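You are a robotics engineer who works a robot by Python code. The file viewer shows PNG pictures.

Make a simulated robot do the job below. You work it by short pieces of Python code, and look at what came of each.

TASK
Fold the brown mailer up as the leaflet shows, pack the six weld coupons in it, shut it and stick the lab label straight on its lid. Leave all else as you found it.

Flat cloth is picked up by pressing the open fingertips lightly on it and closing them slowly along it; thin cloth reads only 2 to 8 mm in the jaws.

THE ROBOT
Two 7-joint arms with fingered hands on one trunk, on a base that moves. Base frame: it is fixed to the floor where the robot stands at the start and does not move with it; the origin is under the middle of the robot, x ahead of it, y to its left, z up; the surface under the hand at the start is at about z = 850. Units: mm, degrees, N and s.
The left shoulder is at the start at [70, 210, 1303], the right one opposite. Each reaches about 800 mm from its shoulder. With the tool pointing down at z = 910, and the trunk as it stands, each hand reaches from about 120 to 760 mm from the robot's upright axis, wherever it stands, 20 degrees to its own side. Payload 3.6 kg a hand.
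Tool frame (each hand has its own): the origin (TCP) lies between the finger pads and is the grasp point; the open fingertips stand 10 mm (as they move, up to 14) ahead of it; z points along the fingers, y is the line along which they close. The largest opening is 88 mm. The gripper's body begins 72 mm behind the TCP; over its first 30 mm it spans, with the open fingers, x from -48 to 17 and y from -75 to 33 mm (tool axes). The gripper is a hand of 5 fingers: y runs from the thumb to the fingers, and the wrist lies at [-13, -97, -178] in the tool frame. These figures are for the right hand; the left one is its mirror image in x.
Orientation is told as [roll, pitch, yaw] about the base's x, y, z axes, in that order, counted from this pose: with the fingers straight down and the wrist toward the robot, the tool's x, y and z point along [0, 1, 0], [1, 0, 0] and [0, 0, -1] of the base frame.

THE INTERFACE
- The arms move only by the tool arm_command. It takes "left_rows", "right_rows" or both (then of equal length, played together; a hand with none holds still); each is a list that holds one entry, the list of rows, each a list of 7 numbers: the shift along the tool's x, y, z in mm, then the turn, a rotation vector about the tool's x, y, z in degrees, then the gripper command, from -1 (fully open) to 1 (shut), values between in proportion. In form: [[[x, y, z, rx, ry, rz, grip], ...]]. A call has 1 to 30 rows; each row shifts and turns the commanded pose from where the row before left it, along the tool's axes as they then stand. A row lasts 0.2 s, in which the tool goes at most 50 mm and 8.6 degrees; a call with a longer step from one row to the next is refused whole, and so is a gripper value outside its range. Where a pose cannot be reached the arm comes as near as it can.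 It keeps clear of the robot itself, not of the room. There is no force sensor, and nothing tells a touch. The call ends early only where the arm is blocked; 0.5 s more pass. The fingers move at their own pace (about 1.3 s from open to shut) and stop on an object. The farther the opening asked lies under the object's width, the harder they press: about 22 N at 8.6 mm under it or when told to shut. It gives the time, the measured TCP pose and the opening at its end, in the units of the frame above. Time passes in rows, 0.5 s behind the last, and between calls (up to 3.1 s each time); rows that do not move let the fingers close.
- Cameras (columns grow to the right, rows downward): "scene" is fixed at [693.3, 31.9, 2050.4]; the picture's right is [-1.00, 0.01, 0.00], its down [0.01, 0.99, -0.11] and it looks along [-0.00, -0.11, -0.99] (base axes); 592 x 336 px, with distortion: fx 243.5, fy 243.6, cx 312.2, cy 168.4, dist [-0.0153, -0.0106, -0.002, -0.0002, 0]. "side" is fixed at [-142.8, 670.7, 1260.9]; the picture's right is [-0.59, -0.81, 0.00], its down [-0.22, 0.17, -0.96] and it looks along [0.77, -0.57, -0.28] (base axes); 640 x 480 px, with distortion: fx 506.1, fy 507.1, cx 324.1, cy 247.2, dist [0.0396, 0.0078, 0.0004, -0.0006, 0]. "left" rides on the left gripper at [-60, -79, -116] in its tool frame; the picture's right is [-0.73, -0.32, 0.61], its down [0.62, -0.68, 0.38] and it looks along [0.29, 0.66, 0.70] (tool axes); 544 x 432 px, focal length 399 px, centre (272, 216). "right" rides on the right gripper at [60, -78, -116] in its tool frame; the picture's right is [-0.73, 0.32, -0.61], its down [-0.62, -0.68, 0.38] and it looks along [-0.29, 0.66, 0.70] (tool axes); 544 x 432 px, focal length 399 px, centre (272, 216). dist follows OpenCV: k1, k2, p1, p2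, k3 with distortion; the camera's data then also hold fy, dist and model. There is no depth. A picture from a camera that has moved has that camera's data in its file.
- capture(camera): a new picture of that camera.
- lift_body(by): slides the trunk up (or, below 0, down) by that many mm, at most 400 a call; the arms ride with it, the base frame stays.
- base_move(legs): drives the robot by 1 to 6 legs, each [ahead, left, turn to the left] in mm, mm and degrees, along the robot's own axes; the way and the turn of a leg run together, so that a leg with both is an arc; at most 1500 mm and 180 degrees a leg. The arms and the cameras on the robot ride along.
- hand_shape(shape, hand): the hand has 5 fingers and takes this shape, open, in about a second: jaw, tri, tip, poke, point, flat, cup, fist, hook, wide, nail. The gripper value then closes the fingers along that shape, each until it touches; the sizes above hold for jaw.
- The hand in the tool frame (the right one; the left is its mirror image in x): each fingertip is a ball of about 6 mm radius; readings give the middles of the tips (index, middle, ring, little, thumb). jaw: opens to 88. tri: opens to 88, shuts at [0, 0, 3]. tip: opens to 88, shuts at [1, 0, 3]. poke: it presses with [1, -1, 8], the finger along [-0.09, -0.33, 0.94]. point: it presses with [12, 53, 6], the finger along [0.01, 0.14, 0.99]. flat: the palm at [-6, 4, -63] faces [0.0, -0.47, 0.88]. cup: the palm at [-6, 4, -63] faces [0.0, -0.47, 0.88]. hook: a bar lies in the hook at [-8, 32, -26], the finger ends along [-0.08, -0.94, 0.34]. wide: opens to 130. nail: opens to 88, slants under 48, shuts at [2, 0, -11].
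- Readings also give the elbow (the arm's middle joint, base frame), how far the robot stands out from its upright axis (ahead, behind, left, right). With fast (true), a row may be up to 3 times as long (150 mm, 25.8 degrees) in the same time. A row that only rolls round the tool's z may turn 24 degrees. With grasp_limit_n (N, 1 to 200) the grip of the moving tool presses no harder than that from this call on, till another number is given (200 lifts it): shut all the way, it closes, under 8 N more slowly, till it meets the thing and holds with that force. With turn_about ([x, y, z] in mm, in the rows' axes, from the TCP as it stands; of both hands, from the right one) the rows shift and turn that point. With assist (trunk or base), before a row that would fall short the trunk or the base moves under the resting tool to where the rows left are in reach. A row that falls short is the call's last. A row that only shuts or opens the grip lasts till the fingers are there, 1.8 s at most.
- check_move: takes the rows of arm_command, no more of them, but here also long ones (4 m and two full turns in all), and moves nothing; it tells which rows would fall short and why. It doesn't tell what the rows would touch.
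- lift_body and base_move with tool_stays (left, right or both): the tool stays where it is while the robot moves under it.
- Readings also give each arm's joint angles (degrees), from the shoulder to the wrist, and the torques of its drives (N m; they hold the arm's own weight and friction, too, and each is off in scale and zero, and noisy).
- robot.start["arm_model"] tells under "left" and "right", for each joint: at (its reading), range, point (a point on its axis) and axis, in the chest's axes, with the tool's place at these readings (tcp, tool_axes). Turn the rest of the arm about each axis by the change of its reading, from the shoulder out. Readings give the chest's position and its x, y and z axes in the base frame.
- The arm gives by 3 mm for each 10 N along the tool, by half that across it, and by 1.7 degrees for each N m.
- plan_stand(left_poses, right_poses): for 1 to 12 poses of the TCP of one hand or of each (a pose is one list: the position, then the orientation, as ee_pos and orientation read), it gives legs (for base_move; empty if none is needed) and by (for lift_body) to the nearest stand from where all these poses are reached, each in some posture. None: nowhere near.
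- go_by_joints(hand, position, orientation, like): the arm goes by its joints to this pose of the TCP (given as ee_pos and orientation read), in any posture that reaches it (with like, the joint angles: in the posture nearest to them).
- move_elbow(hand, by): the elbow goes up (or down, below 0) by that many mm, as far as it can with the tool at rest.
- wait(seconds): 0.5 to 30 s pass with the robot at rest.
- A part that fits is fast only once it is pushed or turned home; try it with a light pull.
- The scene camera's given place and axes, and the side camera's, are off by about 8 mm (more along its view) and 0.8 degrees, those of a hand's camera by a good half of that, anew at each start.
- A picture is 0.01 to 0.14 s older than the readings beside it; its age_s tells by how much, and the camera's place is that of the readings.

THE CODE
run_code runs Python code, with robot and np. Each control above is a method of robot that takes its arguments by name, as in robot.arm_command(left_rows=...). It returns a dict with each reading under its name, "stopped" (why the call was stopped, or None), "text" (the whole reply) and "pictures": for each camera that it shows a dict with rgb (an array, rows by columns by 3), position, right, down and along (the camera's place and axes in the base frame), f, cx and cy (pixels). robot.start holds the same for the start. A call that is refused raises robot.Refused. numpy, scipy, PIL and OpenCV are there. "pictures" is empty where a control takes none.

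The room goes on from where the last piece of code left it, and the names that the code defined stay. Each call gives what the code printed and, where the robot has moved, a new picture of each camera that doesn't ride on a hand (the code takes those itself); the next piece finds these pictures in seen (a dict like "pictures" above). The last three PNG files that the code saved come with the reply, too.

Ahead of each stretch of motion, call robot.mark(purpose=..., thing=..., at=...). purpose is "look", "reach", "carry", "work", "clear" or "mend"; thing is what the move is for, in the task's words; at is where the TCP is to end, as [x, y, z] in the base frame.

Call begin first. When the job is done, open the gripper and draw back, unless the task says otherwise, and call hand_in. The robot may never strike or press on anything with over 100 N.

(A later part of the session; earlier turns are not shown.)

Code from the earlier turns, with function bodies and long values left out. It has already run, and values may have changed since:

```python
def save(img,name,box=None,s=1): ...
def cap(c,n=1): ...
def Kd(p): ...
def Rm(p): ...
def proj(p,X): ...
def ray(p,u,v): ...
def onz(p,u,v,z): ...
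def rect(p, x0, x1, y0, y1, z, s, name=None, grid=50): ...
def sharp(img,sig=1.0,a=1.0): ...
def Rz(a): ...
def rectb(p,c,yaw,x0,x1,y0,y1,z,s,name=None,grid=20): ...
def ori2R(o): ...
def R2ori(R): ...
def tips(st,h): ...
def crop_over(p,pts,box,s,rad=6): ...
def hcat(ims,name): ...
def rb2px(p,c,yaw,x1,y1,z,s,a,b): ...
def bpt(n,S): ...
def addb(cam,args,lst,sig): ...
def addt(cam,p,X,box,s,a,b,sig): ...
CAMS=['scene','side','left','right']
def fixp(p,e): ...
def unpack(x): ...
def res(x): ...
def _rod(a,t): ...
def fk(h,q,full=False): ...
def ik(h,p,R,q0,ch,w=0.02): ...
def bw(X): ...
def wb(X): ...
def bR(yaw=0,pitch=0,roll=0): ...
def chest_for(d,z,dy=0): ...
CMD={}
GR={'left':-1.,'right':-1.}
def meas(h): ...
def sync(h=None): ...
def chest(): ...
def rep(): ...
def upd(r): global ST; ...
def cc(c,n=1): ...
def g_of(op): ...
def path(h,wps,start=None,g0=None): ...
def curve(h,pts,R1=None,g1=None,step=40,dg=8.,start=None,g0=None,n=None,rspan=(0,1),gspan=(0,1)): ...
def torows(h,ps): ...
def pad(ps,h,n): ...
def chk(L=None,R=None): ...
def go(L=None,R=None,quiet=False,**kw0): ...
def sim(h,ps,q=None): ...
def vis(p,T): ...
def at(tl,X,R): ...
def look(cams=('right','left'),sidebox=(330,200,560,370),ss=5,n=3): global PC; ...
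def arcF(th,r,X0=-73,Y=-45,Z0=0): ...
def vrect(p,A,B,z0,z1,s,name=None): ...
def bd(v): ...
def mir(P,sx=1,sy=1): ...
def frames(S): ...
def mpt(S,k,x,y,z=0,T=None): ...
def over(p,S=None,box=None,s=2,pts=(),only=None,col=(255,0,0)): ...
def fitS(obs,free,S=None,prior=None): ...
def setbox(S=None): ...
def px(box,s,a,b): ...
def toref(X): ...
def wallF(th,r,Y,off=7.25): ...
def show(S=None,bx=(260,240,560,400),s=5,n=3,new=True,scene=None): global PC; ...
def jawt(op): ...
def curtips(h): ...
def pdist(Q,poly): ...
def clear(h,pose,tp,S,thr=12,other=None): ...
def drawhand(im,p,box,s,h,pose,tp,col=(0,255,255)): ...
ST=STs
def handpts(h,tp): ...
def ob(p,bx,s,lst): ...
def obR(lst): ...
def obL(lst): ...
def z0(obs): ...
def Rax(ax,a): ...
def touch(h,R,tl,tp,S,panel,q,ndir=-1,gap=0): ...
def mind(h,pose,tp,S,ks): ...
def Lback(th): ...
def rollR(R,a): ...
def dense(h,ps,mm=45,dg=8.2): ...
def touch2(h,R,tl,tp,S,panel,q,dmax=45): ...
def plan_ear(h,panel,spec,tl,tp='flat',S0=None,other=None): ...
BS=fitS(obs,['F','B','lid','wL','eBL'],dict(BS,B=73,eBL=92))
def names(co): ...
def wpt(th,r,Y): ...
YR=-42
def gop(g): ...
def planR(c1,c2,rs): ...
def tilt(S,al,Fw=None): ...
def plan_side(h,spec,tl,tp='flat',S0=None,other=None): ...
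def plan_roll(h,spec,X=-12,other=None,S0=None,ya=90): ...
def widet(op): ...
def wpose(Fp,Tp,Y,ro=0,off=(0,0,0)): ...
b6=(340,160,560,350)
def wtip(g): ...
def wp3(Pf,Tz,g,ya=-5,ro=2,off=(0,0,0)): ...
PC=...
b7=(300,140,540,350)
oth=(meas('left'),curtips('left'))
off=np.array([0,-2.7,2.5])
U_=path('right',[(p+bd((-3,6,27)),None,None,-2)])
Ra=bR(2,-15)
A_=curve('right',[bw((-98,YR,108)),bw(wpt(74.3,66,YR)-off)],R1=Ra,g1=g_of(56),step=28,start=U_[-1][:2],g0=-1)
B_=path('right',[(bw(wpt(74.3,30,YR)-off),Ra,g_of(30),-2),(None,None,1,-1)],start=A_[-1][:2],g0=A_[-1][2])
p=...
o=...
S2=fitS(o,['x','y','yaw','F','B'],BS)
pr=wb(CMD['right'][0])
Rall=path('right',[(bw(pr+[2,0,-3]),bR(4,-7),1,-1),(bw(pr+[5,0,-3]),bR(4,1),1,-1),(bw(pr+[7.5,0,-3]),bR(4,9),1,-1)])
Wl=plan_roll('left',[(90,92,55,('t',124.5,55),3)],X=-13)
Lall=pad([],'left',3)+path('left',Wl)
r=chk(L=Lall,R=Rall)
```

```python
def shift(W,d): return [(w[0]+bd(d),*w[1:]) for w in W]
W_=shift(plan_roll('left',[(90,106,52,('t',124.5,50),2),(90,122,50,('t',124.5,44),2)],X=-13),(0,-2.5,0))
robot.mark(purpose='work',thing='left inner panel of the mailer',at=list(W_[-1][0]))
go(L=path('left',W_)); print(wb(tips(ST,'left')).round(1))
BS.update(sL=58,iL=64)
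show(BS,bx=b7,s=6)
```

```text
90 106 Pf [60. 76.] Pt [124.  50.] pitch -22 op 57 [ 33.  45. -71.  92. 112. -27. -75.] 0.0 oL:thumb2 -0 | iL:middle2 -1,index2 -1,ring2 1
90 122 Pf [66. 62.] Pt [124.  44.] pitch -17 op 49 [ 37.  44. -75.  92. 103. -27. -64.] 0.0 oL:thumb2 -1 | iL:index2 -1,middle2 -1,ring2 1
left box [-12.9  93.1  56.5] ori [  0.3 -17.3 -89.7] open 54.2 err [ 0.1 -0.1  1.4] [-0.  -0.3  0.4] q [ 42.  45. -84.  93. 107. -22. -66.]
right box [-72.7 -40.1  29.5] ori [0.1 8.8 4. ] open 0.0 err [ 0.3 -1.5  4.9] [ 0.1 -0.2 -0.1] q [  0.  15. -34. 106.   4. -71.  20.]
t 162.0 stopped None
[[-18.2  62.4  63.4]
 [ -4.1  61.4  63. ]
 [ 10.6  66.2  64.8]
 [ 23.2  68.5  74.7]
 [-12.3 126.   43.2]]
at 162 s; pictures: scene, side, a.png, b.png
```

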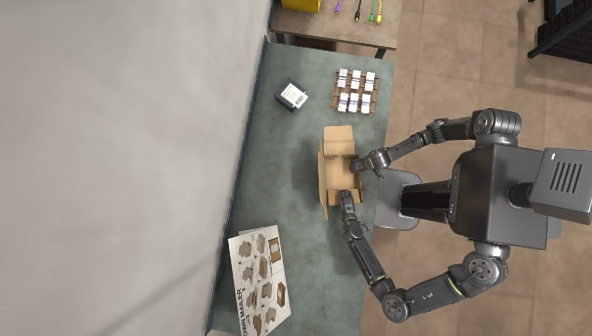

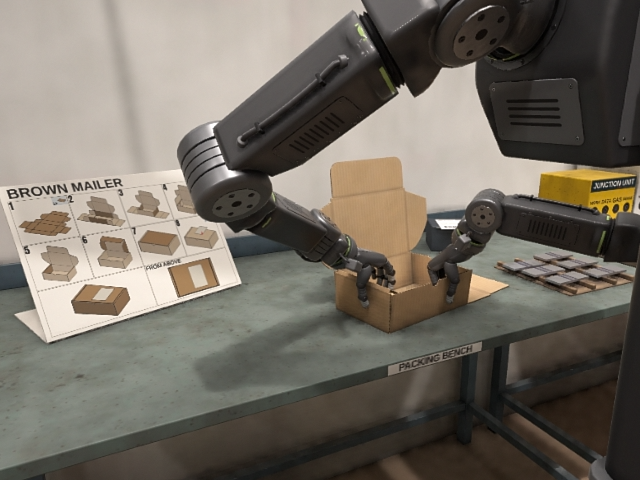

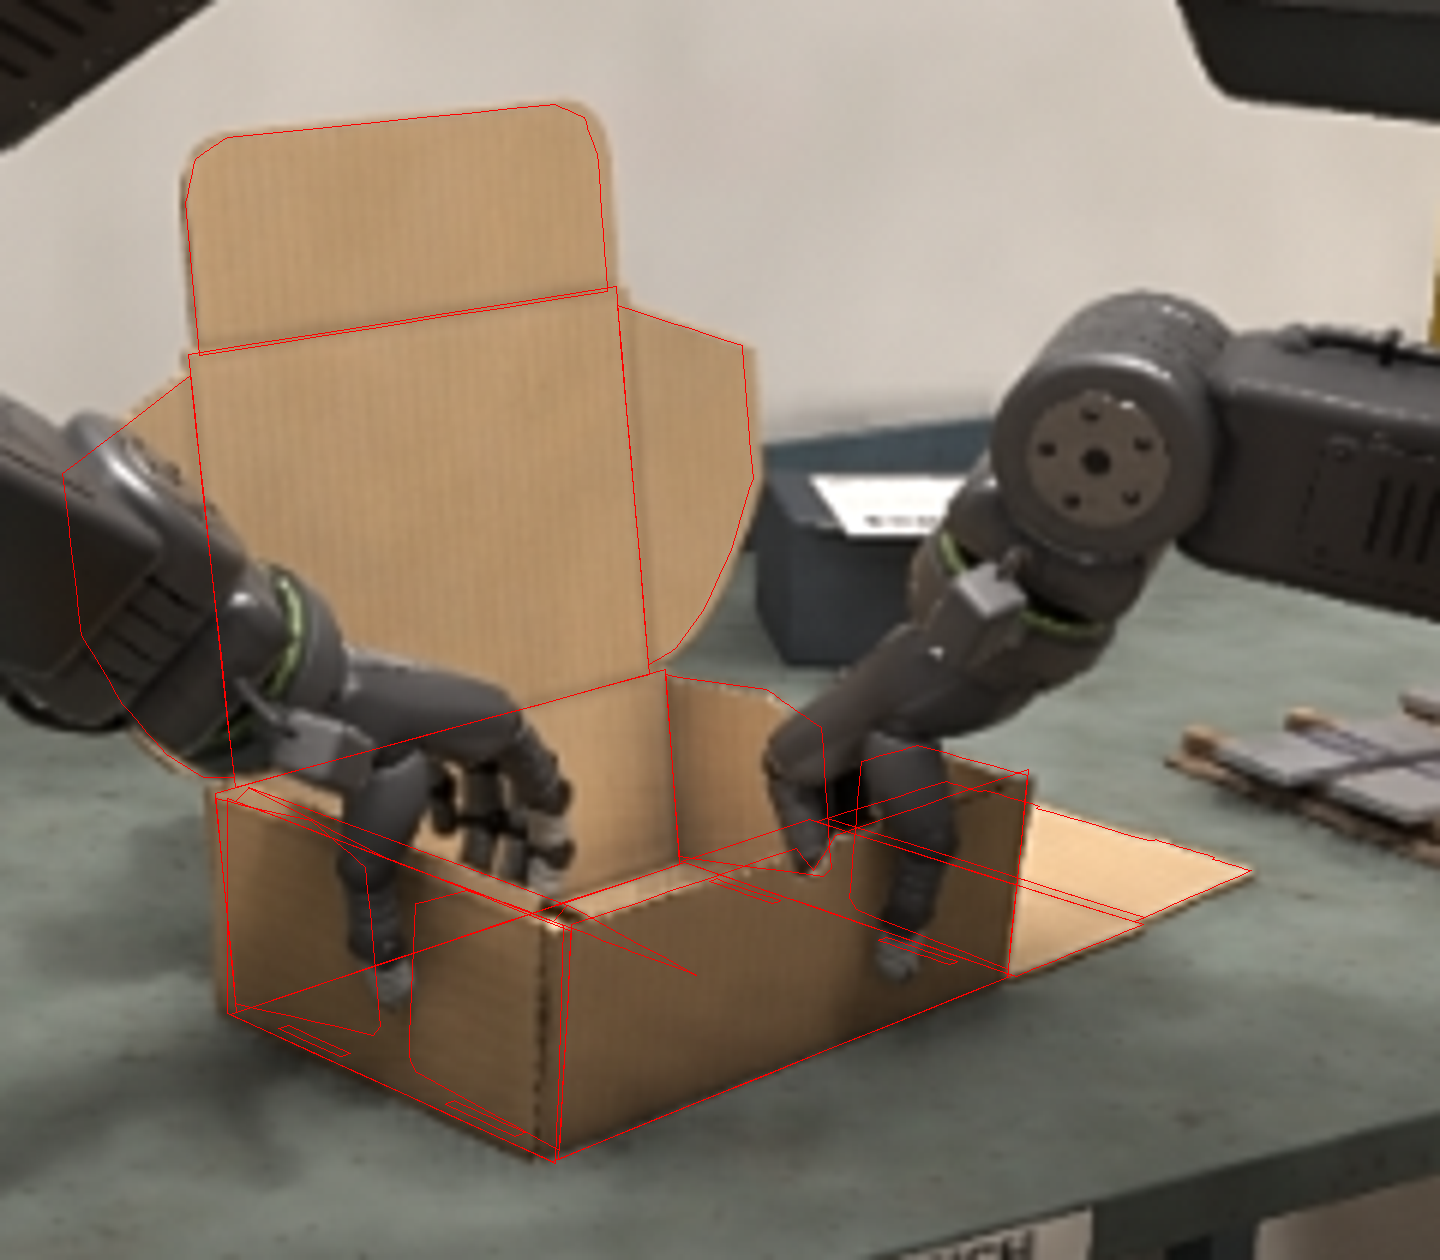

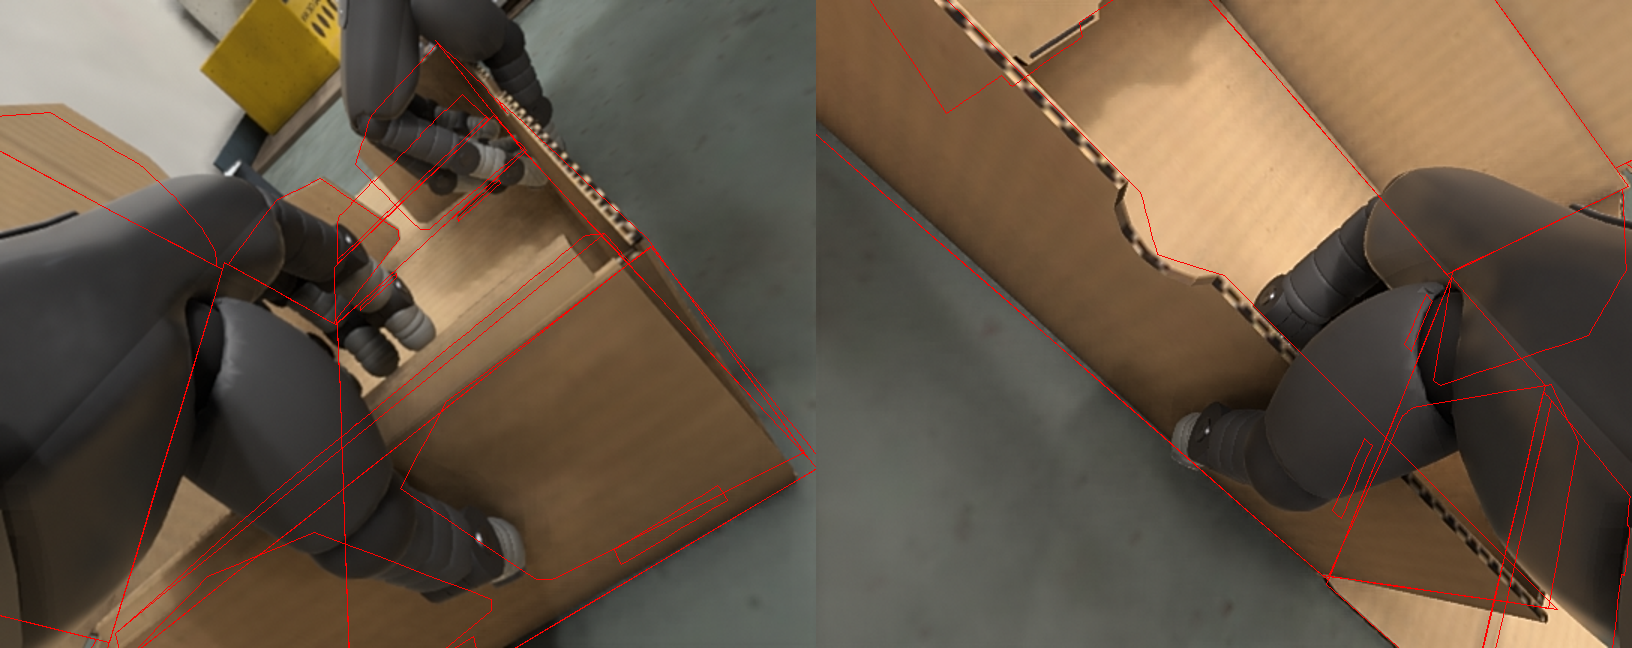

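```python
W_=shift(plan_roll('left',[(90,138,49,('t',124.5,38),2),(90,155,48,('t',124.5,33),2)],X=-13),(0,-1,0))
robot.mark(purpose='work',thing='left inner panel of the mailer',at=list(W_[-1][0]))
go(L=path('left',W_)); print(wb(tips(ST,'left')).round(1))
BS.update(sL=65,iL=90)
show(BS,bx=b7,s=6)
```

```text
90 138 Pf [73. 50.] Pt [124.  38.] pitch -13 op 40 [ 44.  44. -86.  92. 101. -23. -59.] 0.0 oL:thumb2 -1 | iL:index2 -1,middle2 -1,ring2 1
90 155 Pf [84. 40.] Pt [124.  33.] pitch -10 op 28 [ 45.  44. -87.  92.  95. -24. -52.] 0.0 oL:thumb2 -0 | iL:index2 -1,middle2 -1,ring2 0
left box [-12.  102.2  37.3] ori [  0.  -10.3 -89.6] open 34.6 err [ 1.  -1.6 -1.3] [0.  0.  0.4] q [ 48.  44. -92.  92.  96. -21. -52.]
right box [-72.7 -40.1  29.5] ori [0.1 8.8 4. ] open 0.0 err [ 0.3 -1.5  4.9] [ 0.1 -0.2 -0.1] q [  0.  15. -34. 107.   4. -71.  20.]
t 163.4 stopped None
[[-17.5  82.2  37.7]
 [ -2.8  80.1  38.8]
 [ 10.3  78.3  41.6]
 [ 24.6  84.2  50.9]
 [-13.8 123.6  31.3]]
at 164 s; pictures: scene, side, a.png, b.png
```

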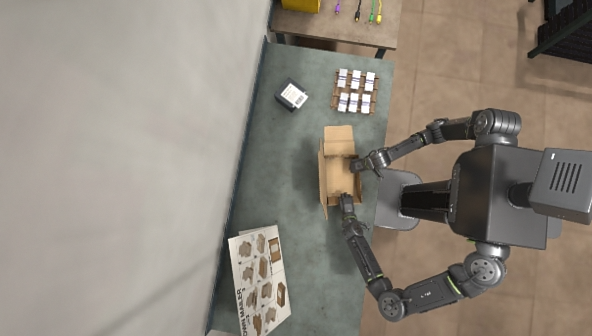

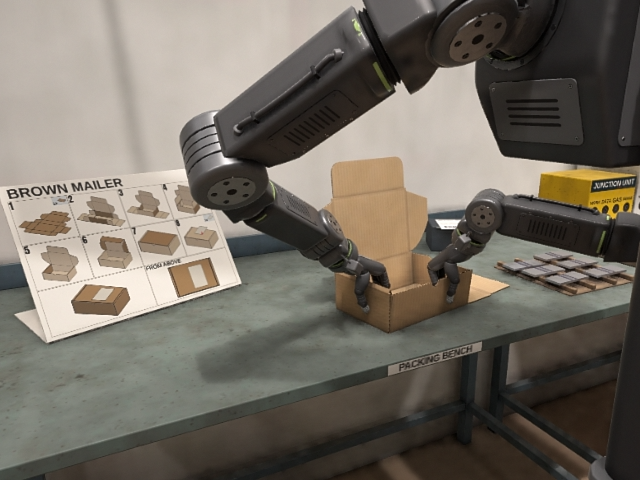

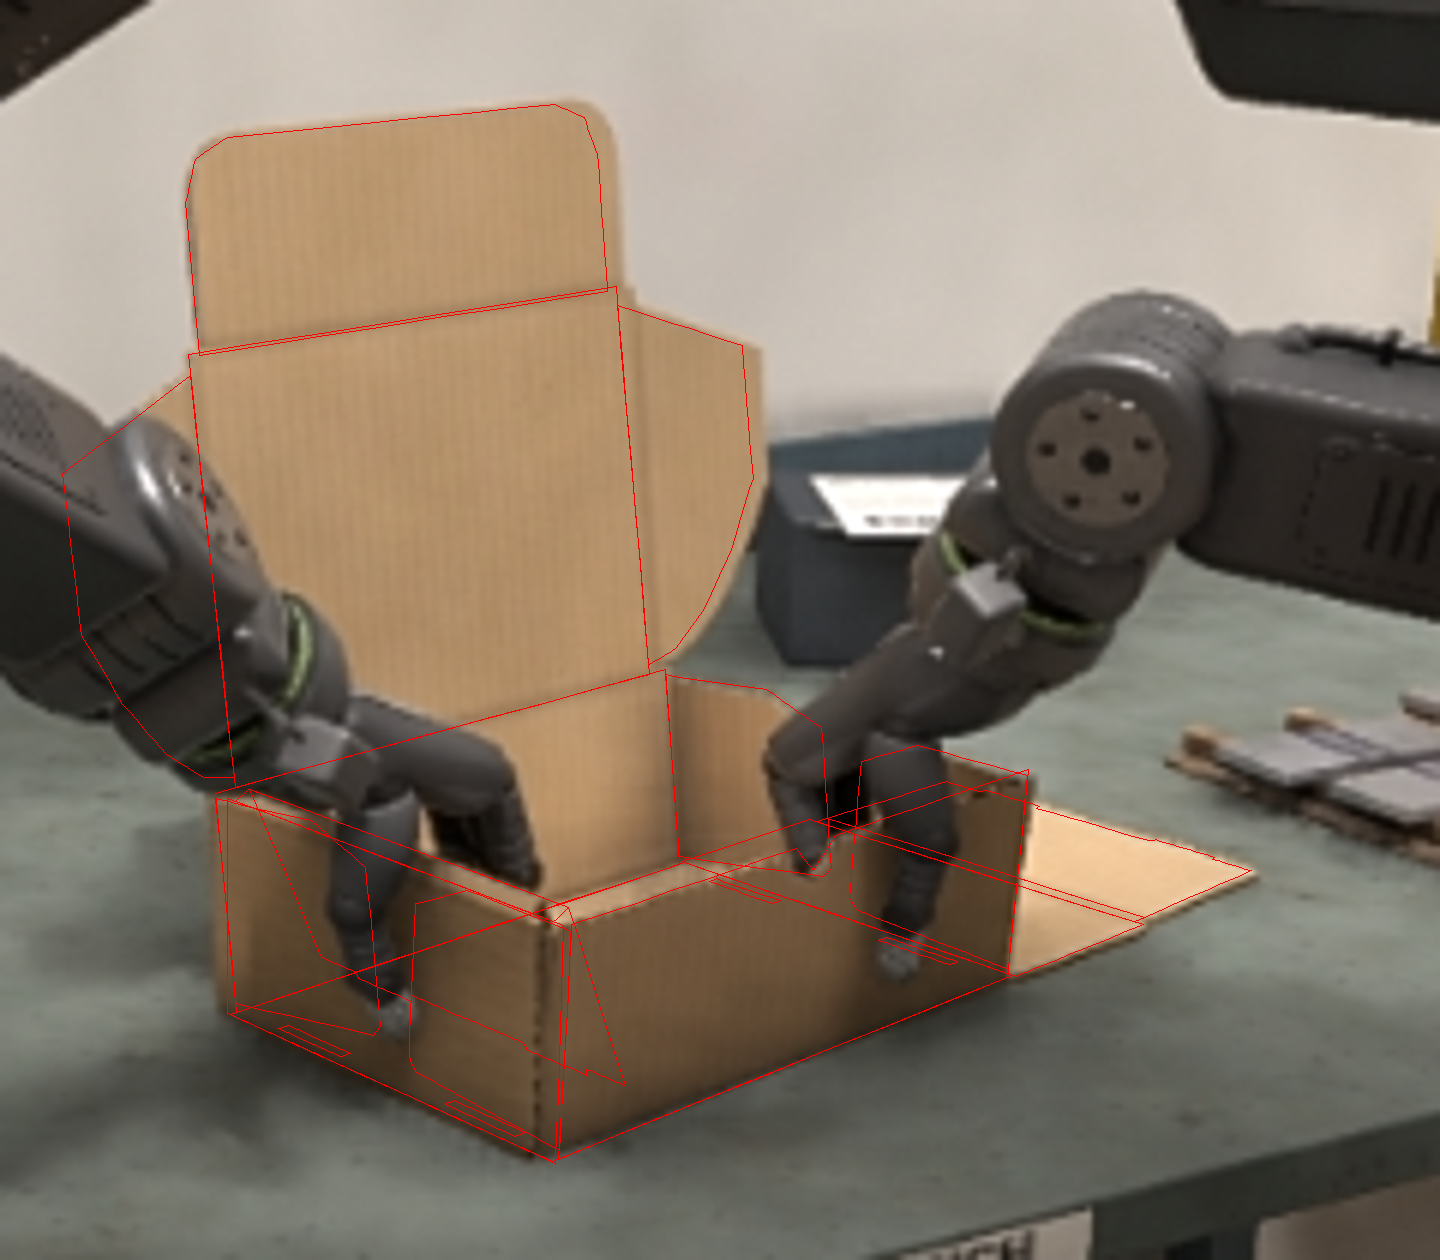

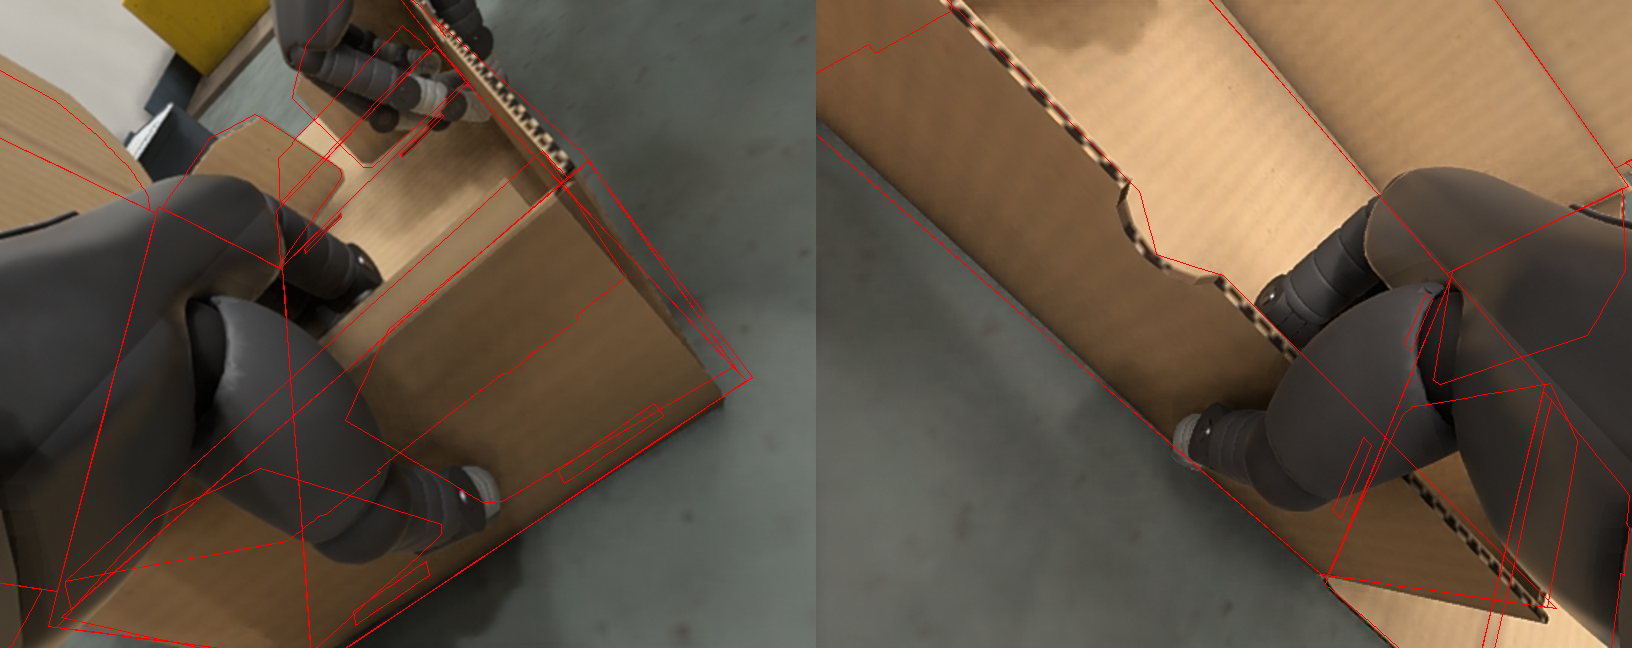

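```python
Lall=path('left',[(bw((-13,108,35)),bR(-90,-6),g_of(17),-2),(bw((-13,113.5,33)),bR(-90,-2),g_of(4),-2),(None,None,1,-1),(None,None,1,-3)])
robot.mark(purpose='work',thing='left inner panel of the mailer',at=list(Lall[-1][0]))
go(L=Lall); print(wb(tips(ST,'left')).round(1))
BS.update(sL=90,iL=90,B=88)
show(BS,bx=b7,s=6,scene=(290,110,400,230))
```

```text
left box [-12.3 111.   34.7] ori [  0.5  -2.2 -90.1] open 18.6 err [ 0.7 -2.5  1.7] [-0.2 -0.5 -0.1] q [ 54.  43. -97.  94.  80. -26. -33.]
right box [-73.7 -41.2  29.7] ori [0.1 8.8 4. ] open 0.0 err [-0.7 -2.5  5.1] [ 0.1 -0.2 -0.1] q [  0.  15. -34. 106.   4. -71.  20.]
t 166.4 stopped None
[[-16.4  96.9  31.8]
 [ -3.   95.6  33.4]
 [ 11.3  96.   35. ]
 [ 24.1  97.8  45.7]
 [-13.2 125.9  31.6]]
at 166 s; pictures: scene, side, a.png, b.png, c.png
```

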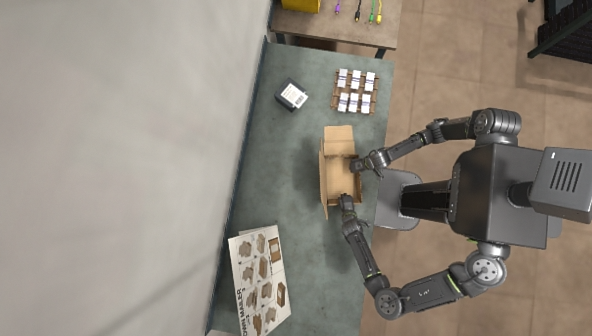

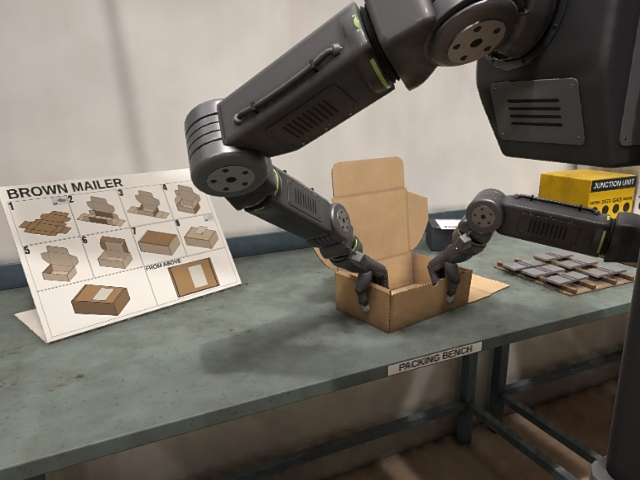

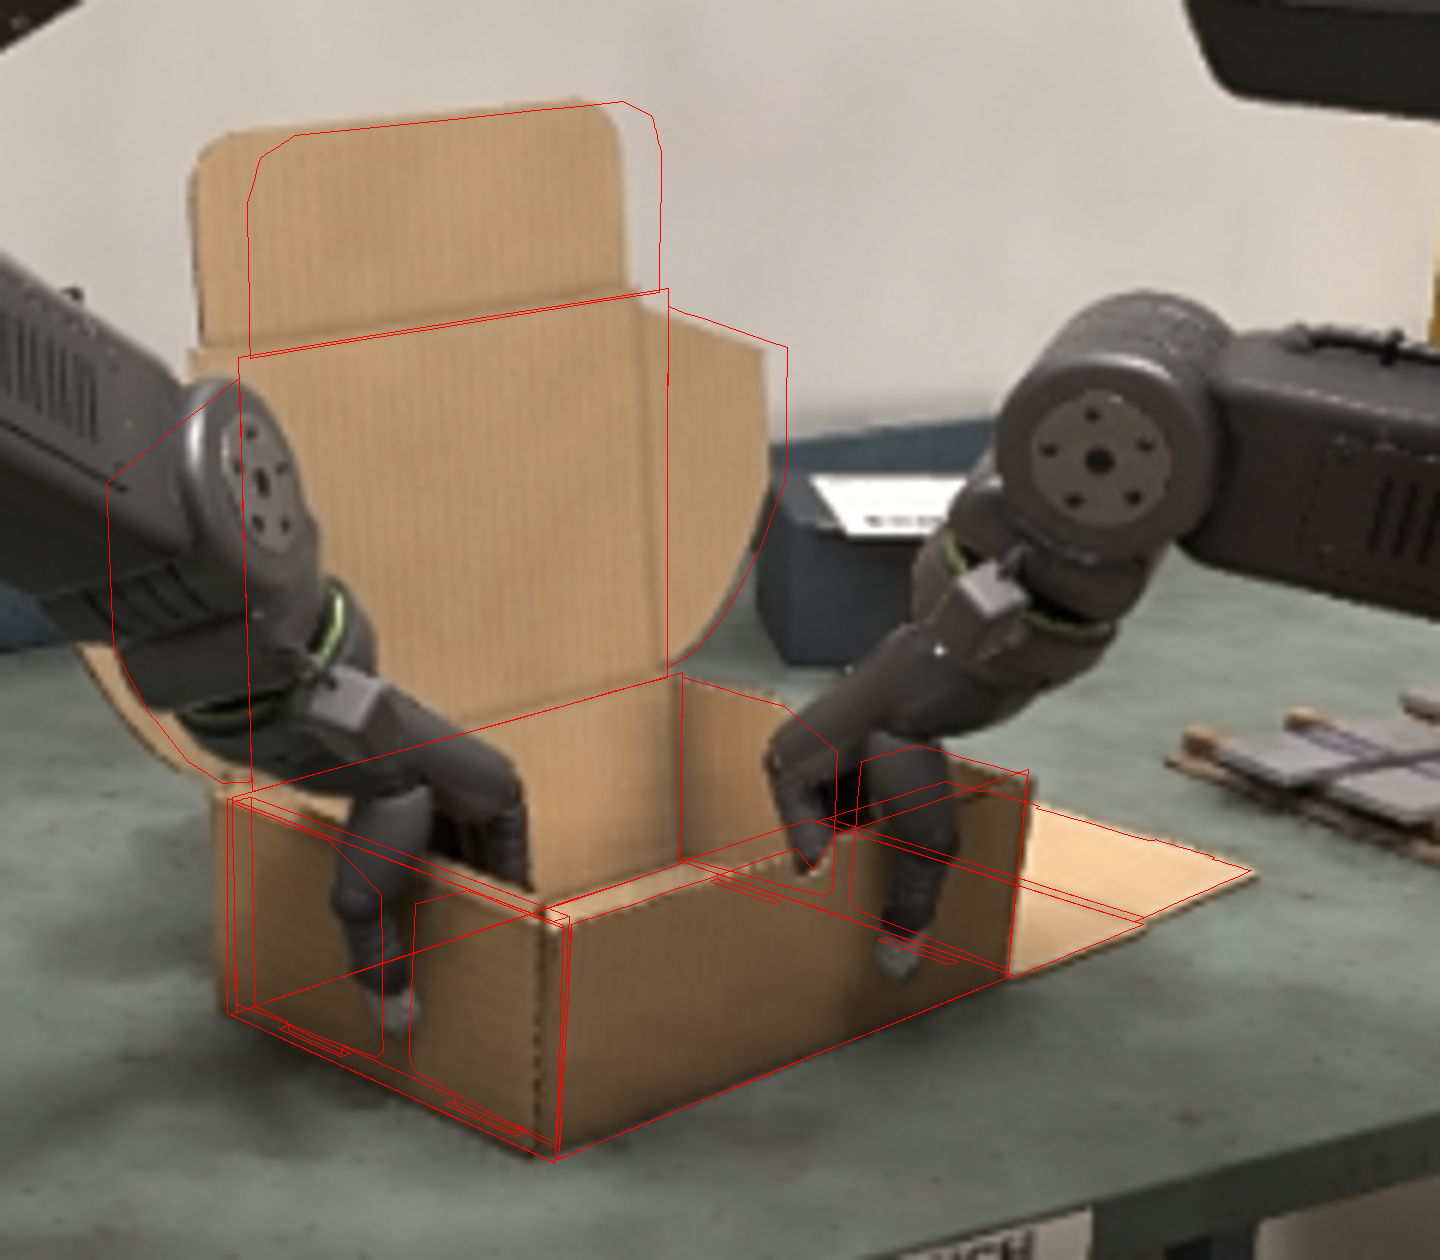

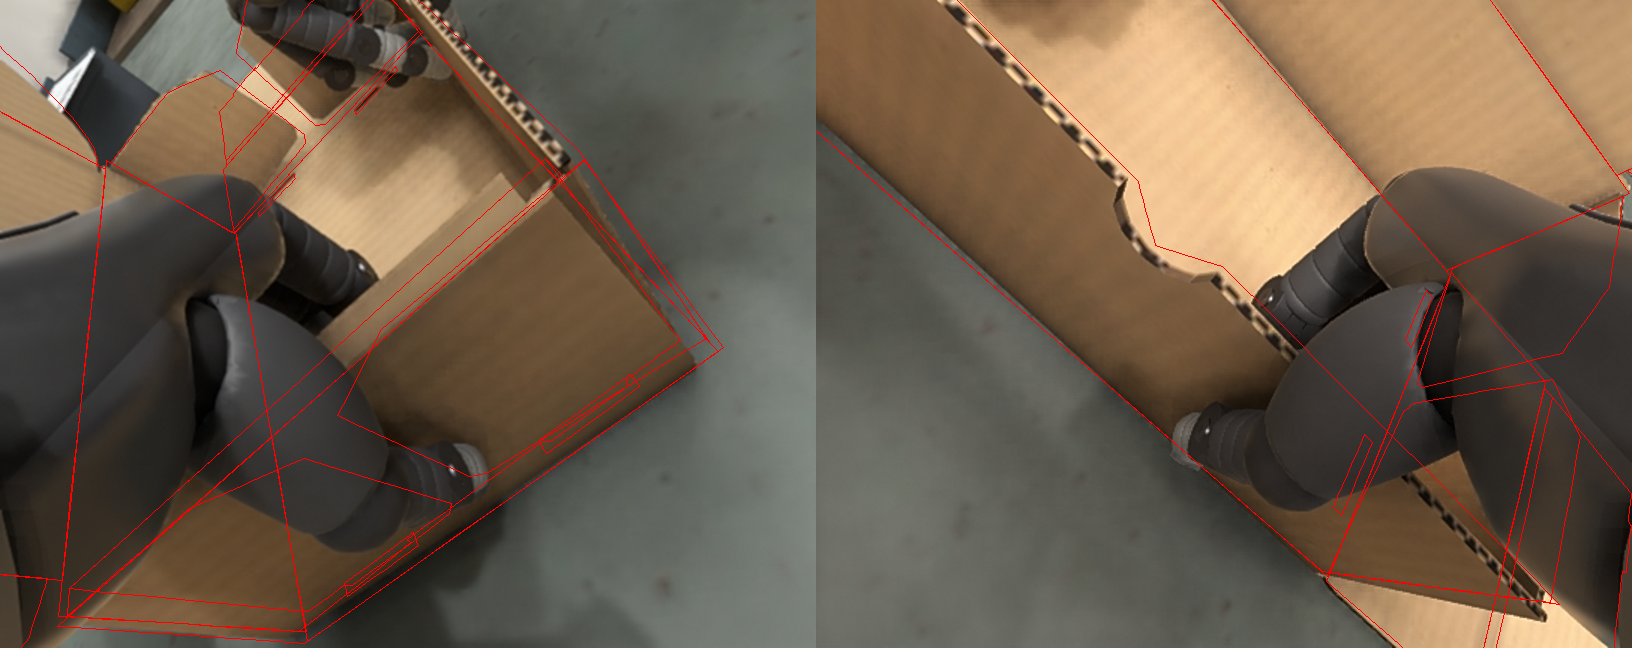

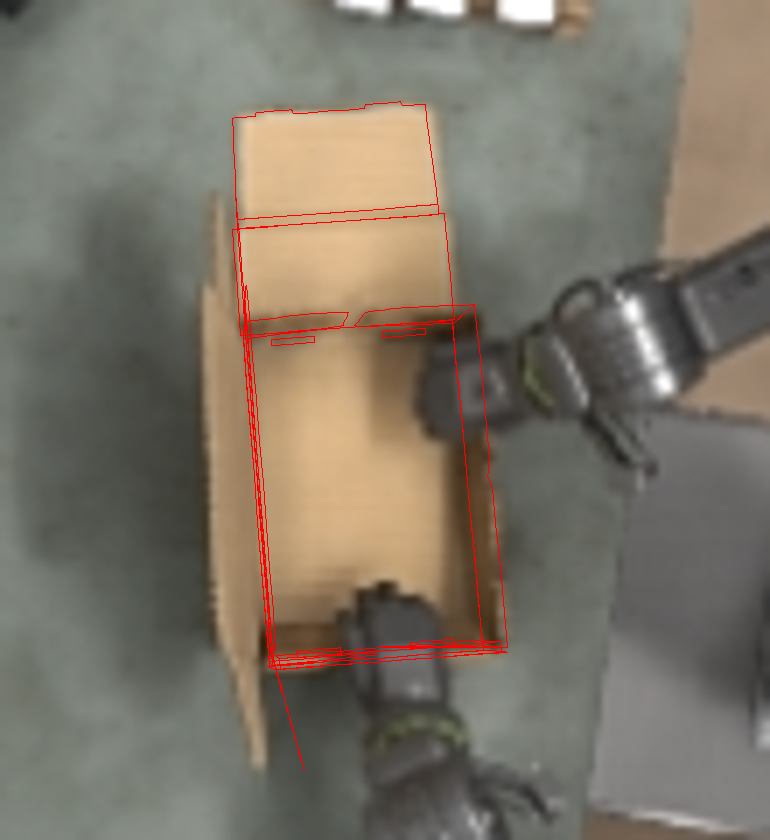

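```python
PC['left']=cc('left',8); PC['side']=cc('side',8)
bl=(290,70,410,190)
over(PC['left'],BS,box=bl,s=9,only=['tuck']).save('b.png')
over(PC['side'],BS,box=(325,255,405,340),s=13,only=['tuck']).save('a.png')
print(ST['left_fingertips'], wb(PC['left']['position']))
```

```text
[[-4.1, 14.0, 3.4], [9.3, 15.3, 2.0], [23.6, 14.9, 0.5], [36.5, 13.5, -10.2], [-0.9, -15.0, 2.5]] [-68.9 192.2 149.3]
at 166 s; pictures: b.png, a.png
```

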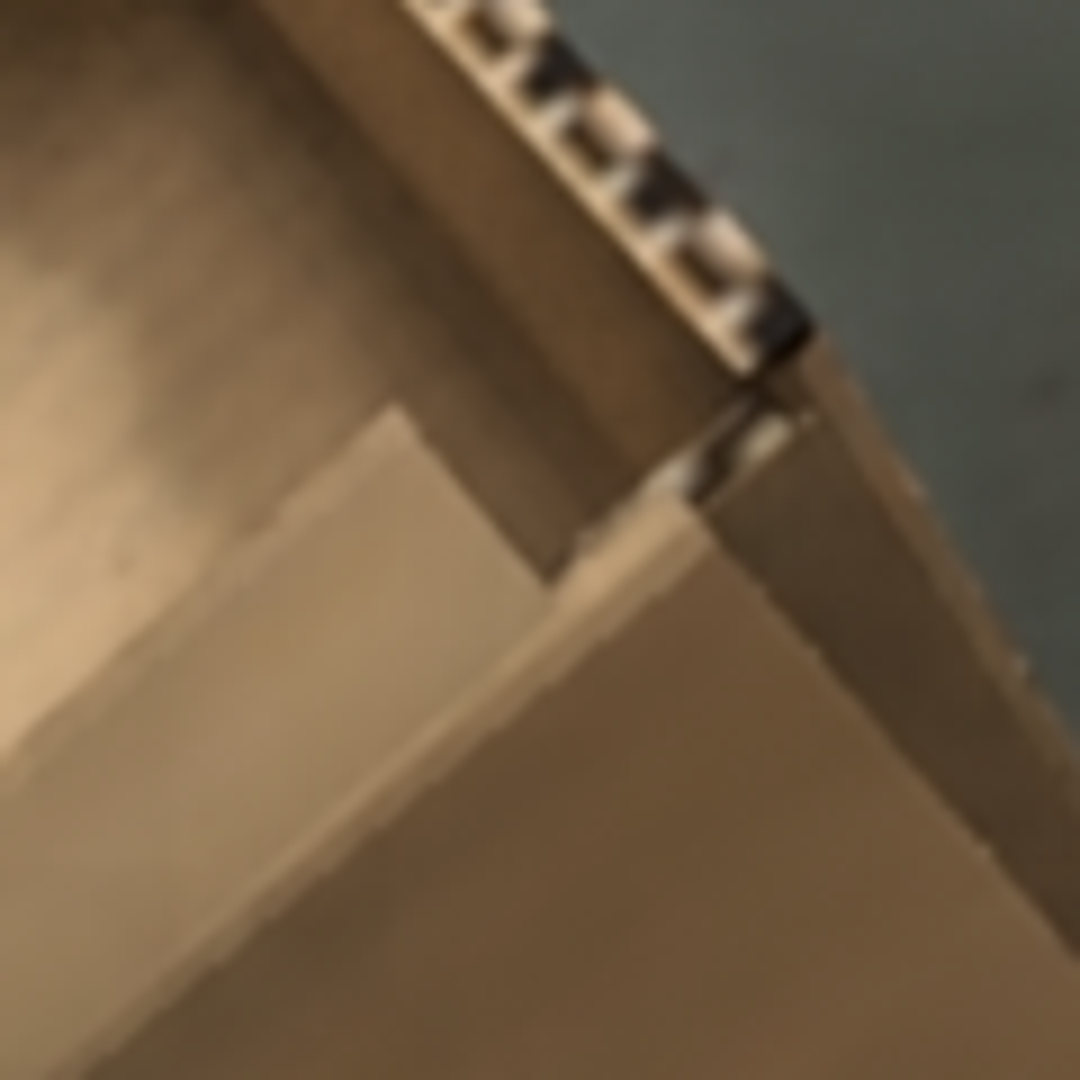

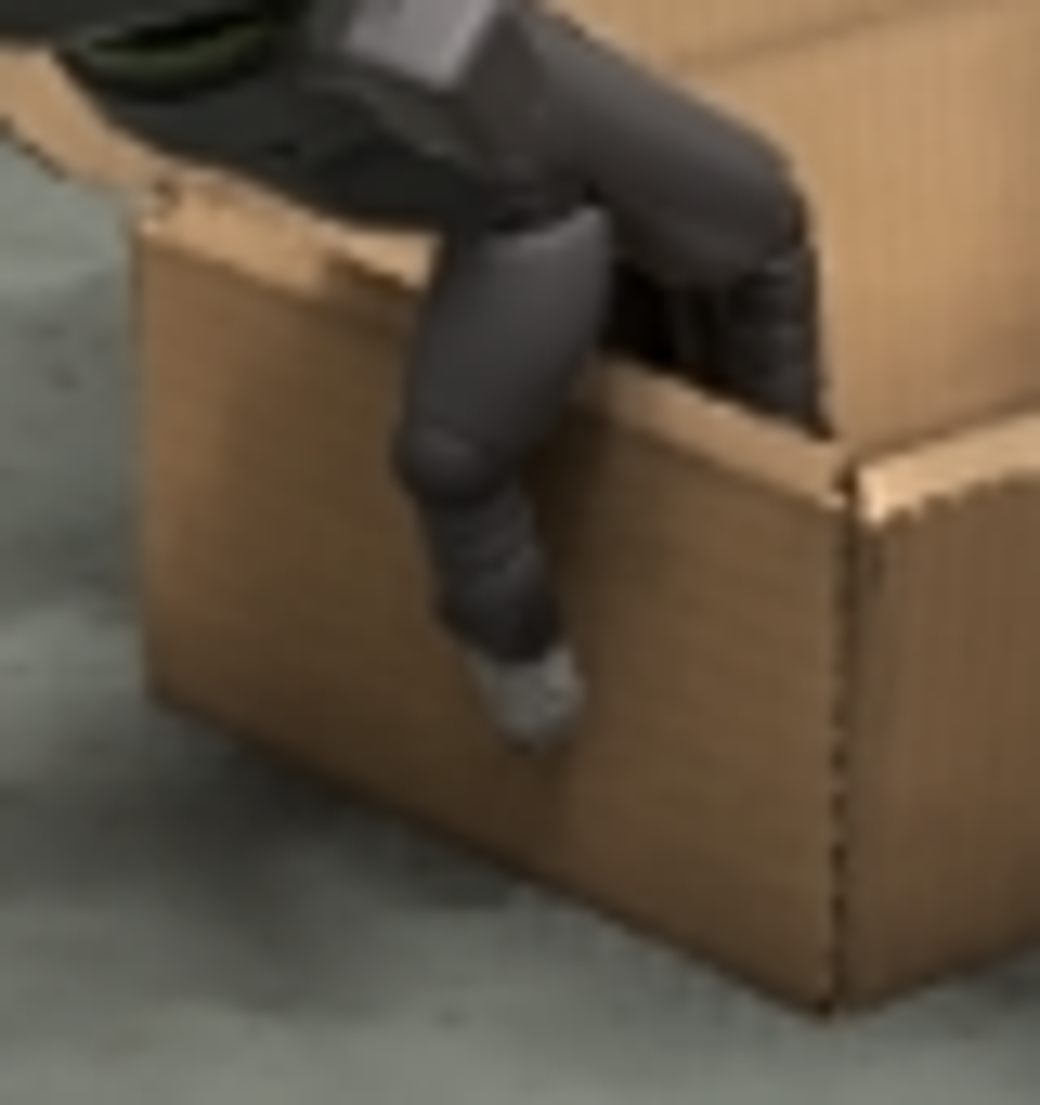

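```python
o=z0(ob(PC['side'],b7,6,[('F',(-153,115),563,930),('base',(-75.5,-115),1007,977),('iR',(-70.6,-278.5),1256,874),('B',(153,-115),680,680),('wR',(271.5,-175.3),762,350),('lid',(301,-106),636,289),('lid',(301,106),192,350),('F',(-153,-115),1033,776)])+obR([('F',(-153,10),1124,181),('F',(-153,-10),1216,278),('base',(-75.5,-115),1321,578),('F',(-153,-115),1543,617)])+obL([('F',(-153,115),565,160),('oL',(-77,118),697,364)]))
BS.update(sL=60,iL=110,B=83.5)
S2=fitS(o,['x','y','yaw','F','B'],BS); BS.update(S2); setbox(); rep()
oth=(meas('left'),curtips('left'))
off=np.array([0,-2.6,2.3])
w0=wp3((28,-113.5,96),70,-1,off=off); w1=wp3((49,-113.5,92),69,-1,off=off)
A_=curve('right',[bw((-66,-48,78)),w0[0]],R1=w0[1],g1=-1,g0=-1,step=28)+path('right',[(*w1,-2)],start=w0[:2],g0=-1)
S2=dict(BS); S2['F']=84
for p,R,g in A_: print(wb(p).round(),clear('right',(p+bd(off),R),widet(130),S2,12,oth))
r=chk(R=A_)
```

```text
{'x': np.float64(25.4), 'y': np.float64(-39.7), 'yaw': np.float64(11.4), 'F': np.float64(85.3), 'B': np.float64(82.1)} res [ 0.3 -1.1  0.4  0.2  1.8  0.2 -0.3 -2.   0.1 -0.8 -0.4 -0.2  0.5  0.4  1.3 -0.3  5.7  1.9  0.1 -4.1 -0.2 -2.3  7.2  6.5  2.5  2.9  1.5  0.7]
left box [-19.  112.9  34.7] ori [  0.5  -2.2 -88.2] open 18.6 err [ 0.8 -2.5  1.7] [-0.2 -0.5 -0.1] q [ 54.  43. -97.  94.  80. -26. -33.]
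right box [-75.1 -41.3  29.7] ori [0.1 8.8 5.9] open 0.0 err [-0.6 -2.5  5.1] [ 0.1 -0.2 -0.1] q [  0.  15. -34. 106.   4. -71.  20.]
t 166.4 stopped None
pitch -11.6 thumb [-110.1  -92.3   70. ]
pitch -10.4 thumb [-89.6 -92.2  68.9]
[-70. -45.  46.] 
[-61. -58.  63.] 
[-50. -76.  70.] 
[-38. -95.  69.] eBR:middle2 12
[-28. -95.  68.] F:thumb2 10 | eBR:middle2 7
[-18. -95.  67.] F:thumb2 -0,thumb1 3 | eBR:middle2 6,ring2 11
6 rows: every row is in reach
right fingertips at the last pose, as now bent (base frame): [[545.0, -151.0, 917.0], [544.0, -166.0, 916.0], [540.0, -179.0, 918.0], [539.0, -193.0, 929.0], [534.0, -156.0, 916.0]]
at 166 s; pictures: scene, side
```

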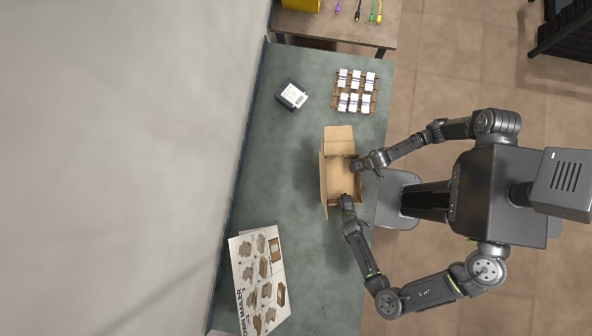

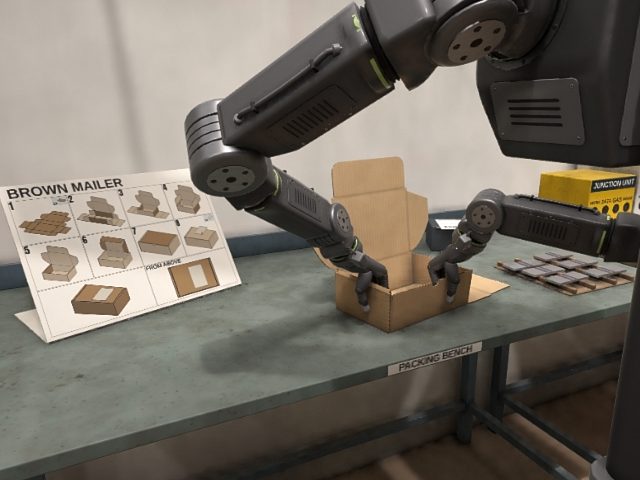

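```python
robot.mark(purpose='mend',thing='front and back walls of the mailer',at=list(w1[0]))
upd(robot.hand_shape(shape='wide',hand='right')); GR['right']=-1
go(R=A_[:-1]); print(wb(tips(ST,'right')).round(1))
BS['F']=83
PC={c:cc(c,3) for c in CAMS}; pts=list(tips(ST,'right'))
over(PC['side'],BS,box=b7,s=6,pts=pts).save('a.png')
hcat([over(PC['left'],BS,s=1.5),over(PC['right'],BS,s=1.5,pts=pts)],'b.png')
over(PC['right'],BS,box=(200,60,400,340),s=4,pts=pts).save('c.png')
```

```text
left box [-18.6 113.6  34.5] ori [  0.3  -2.  -88.1] open 18.5 err [ 1.2 -1.8  1.5] [ 0.  -0.3 -0. ] q [ 54.  43. -98.  94.  80. -25. -32.]
right box [-29.1 -99.7  68.2] ori [  2.3 -10.7  -4.9] open 130.1 err [-1.  -4.2  0.3] [0.3 0.3 0.2] q [ -5.  19. -26. 112.  -4. -54.  29.]
t 169.0 stopped None
[[  37.9 -100.    94.1]
 [  37.8 -114.7   92.2]
 [  37.2 -129.    94.5]
 [  26.2 -143.5  109. ]
 [-101.4  -94.    67.4]]
at 169 s; pictures: scene, side, a.png, b.png, c.png
```

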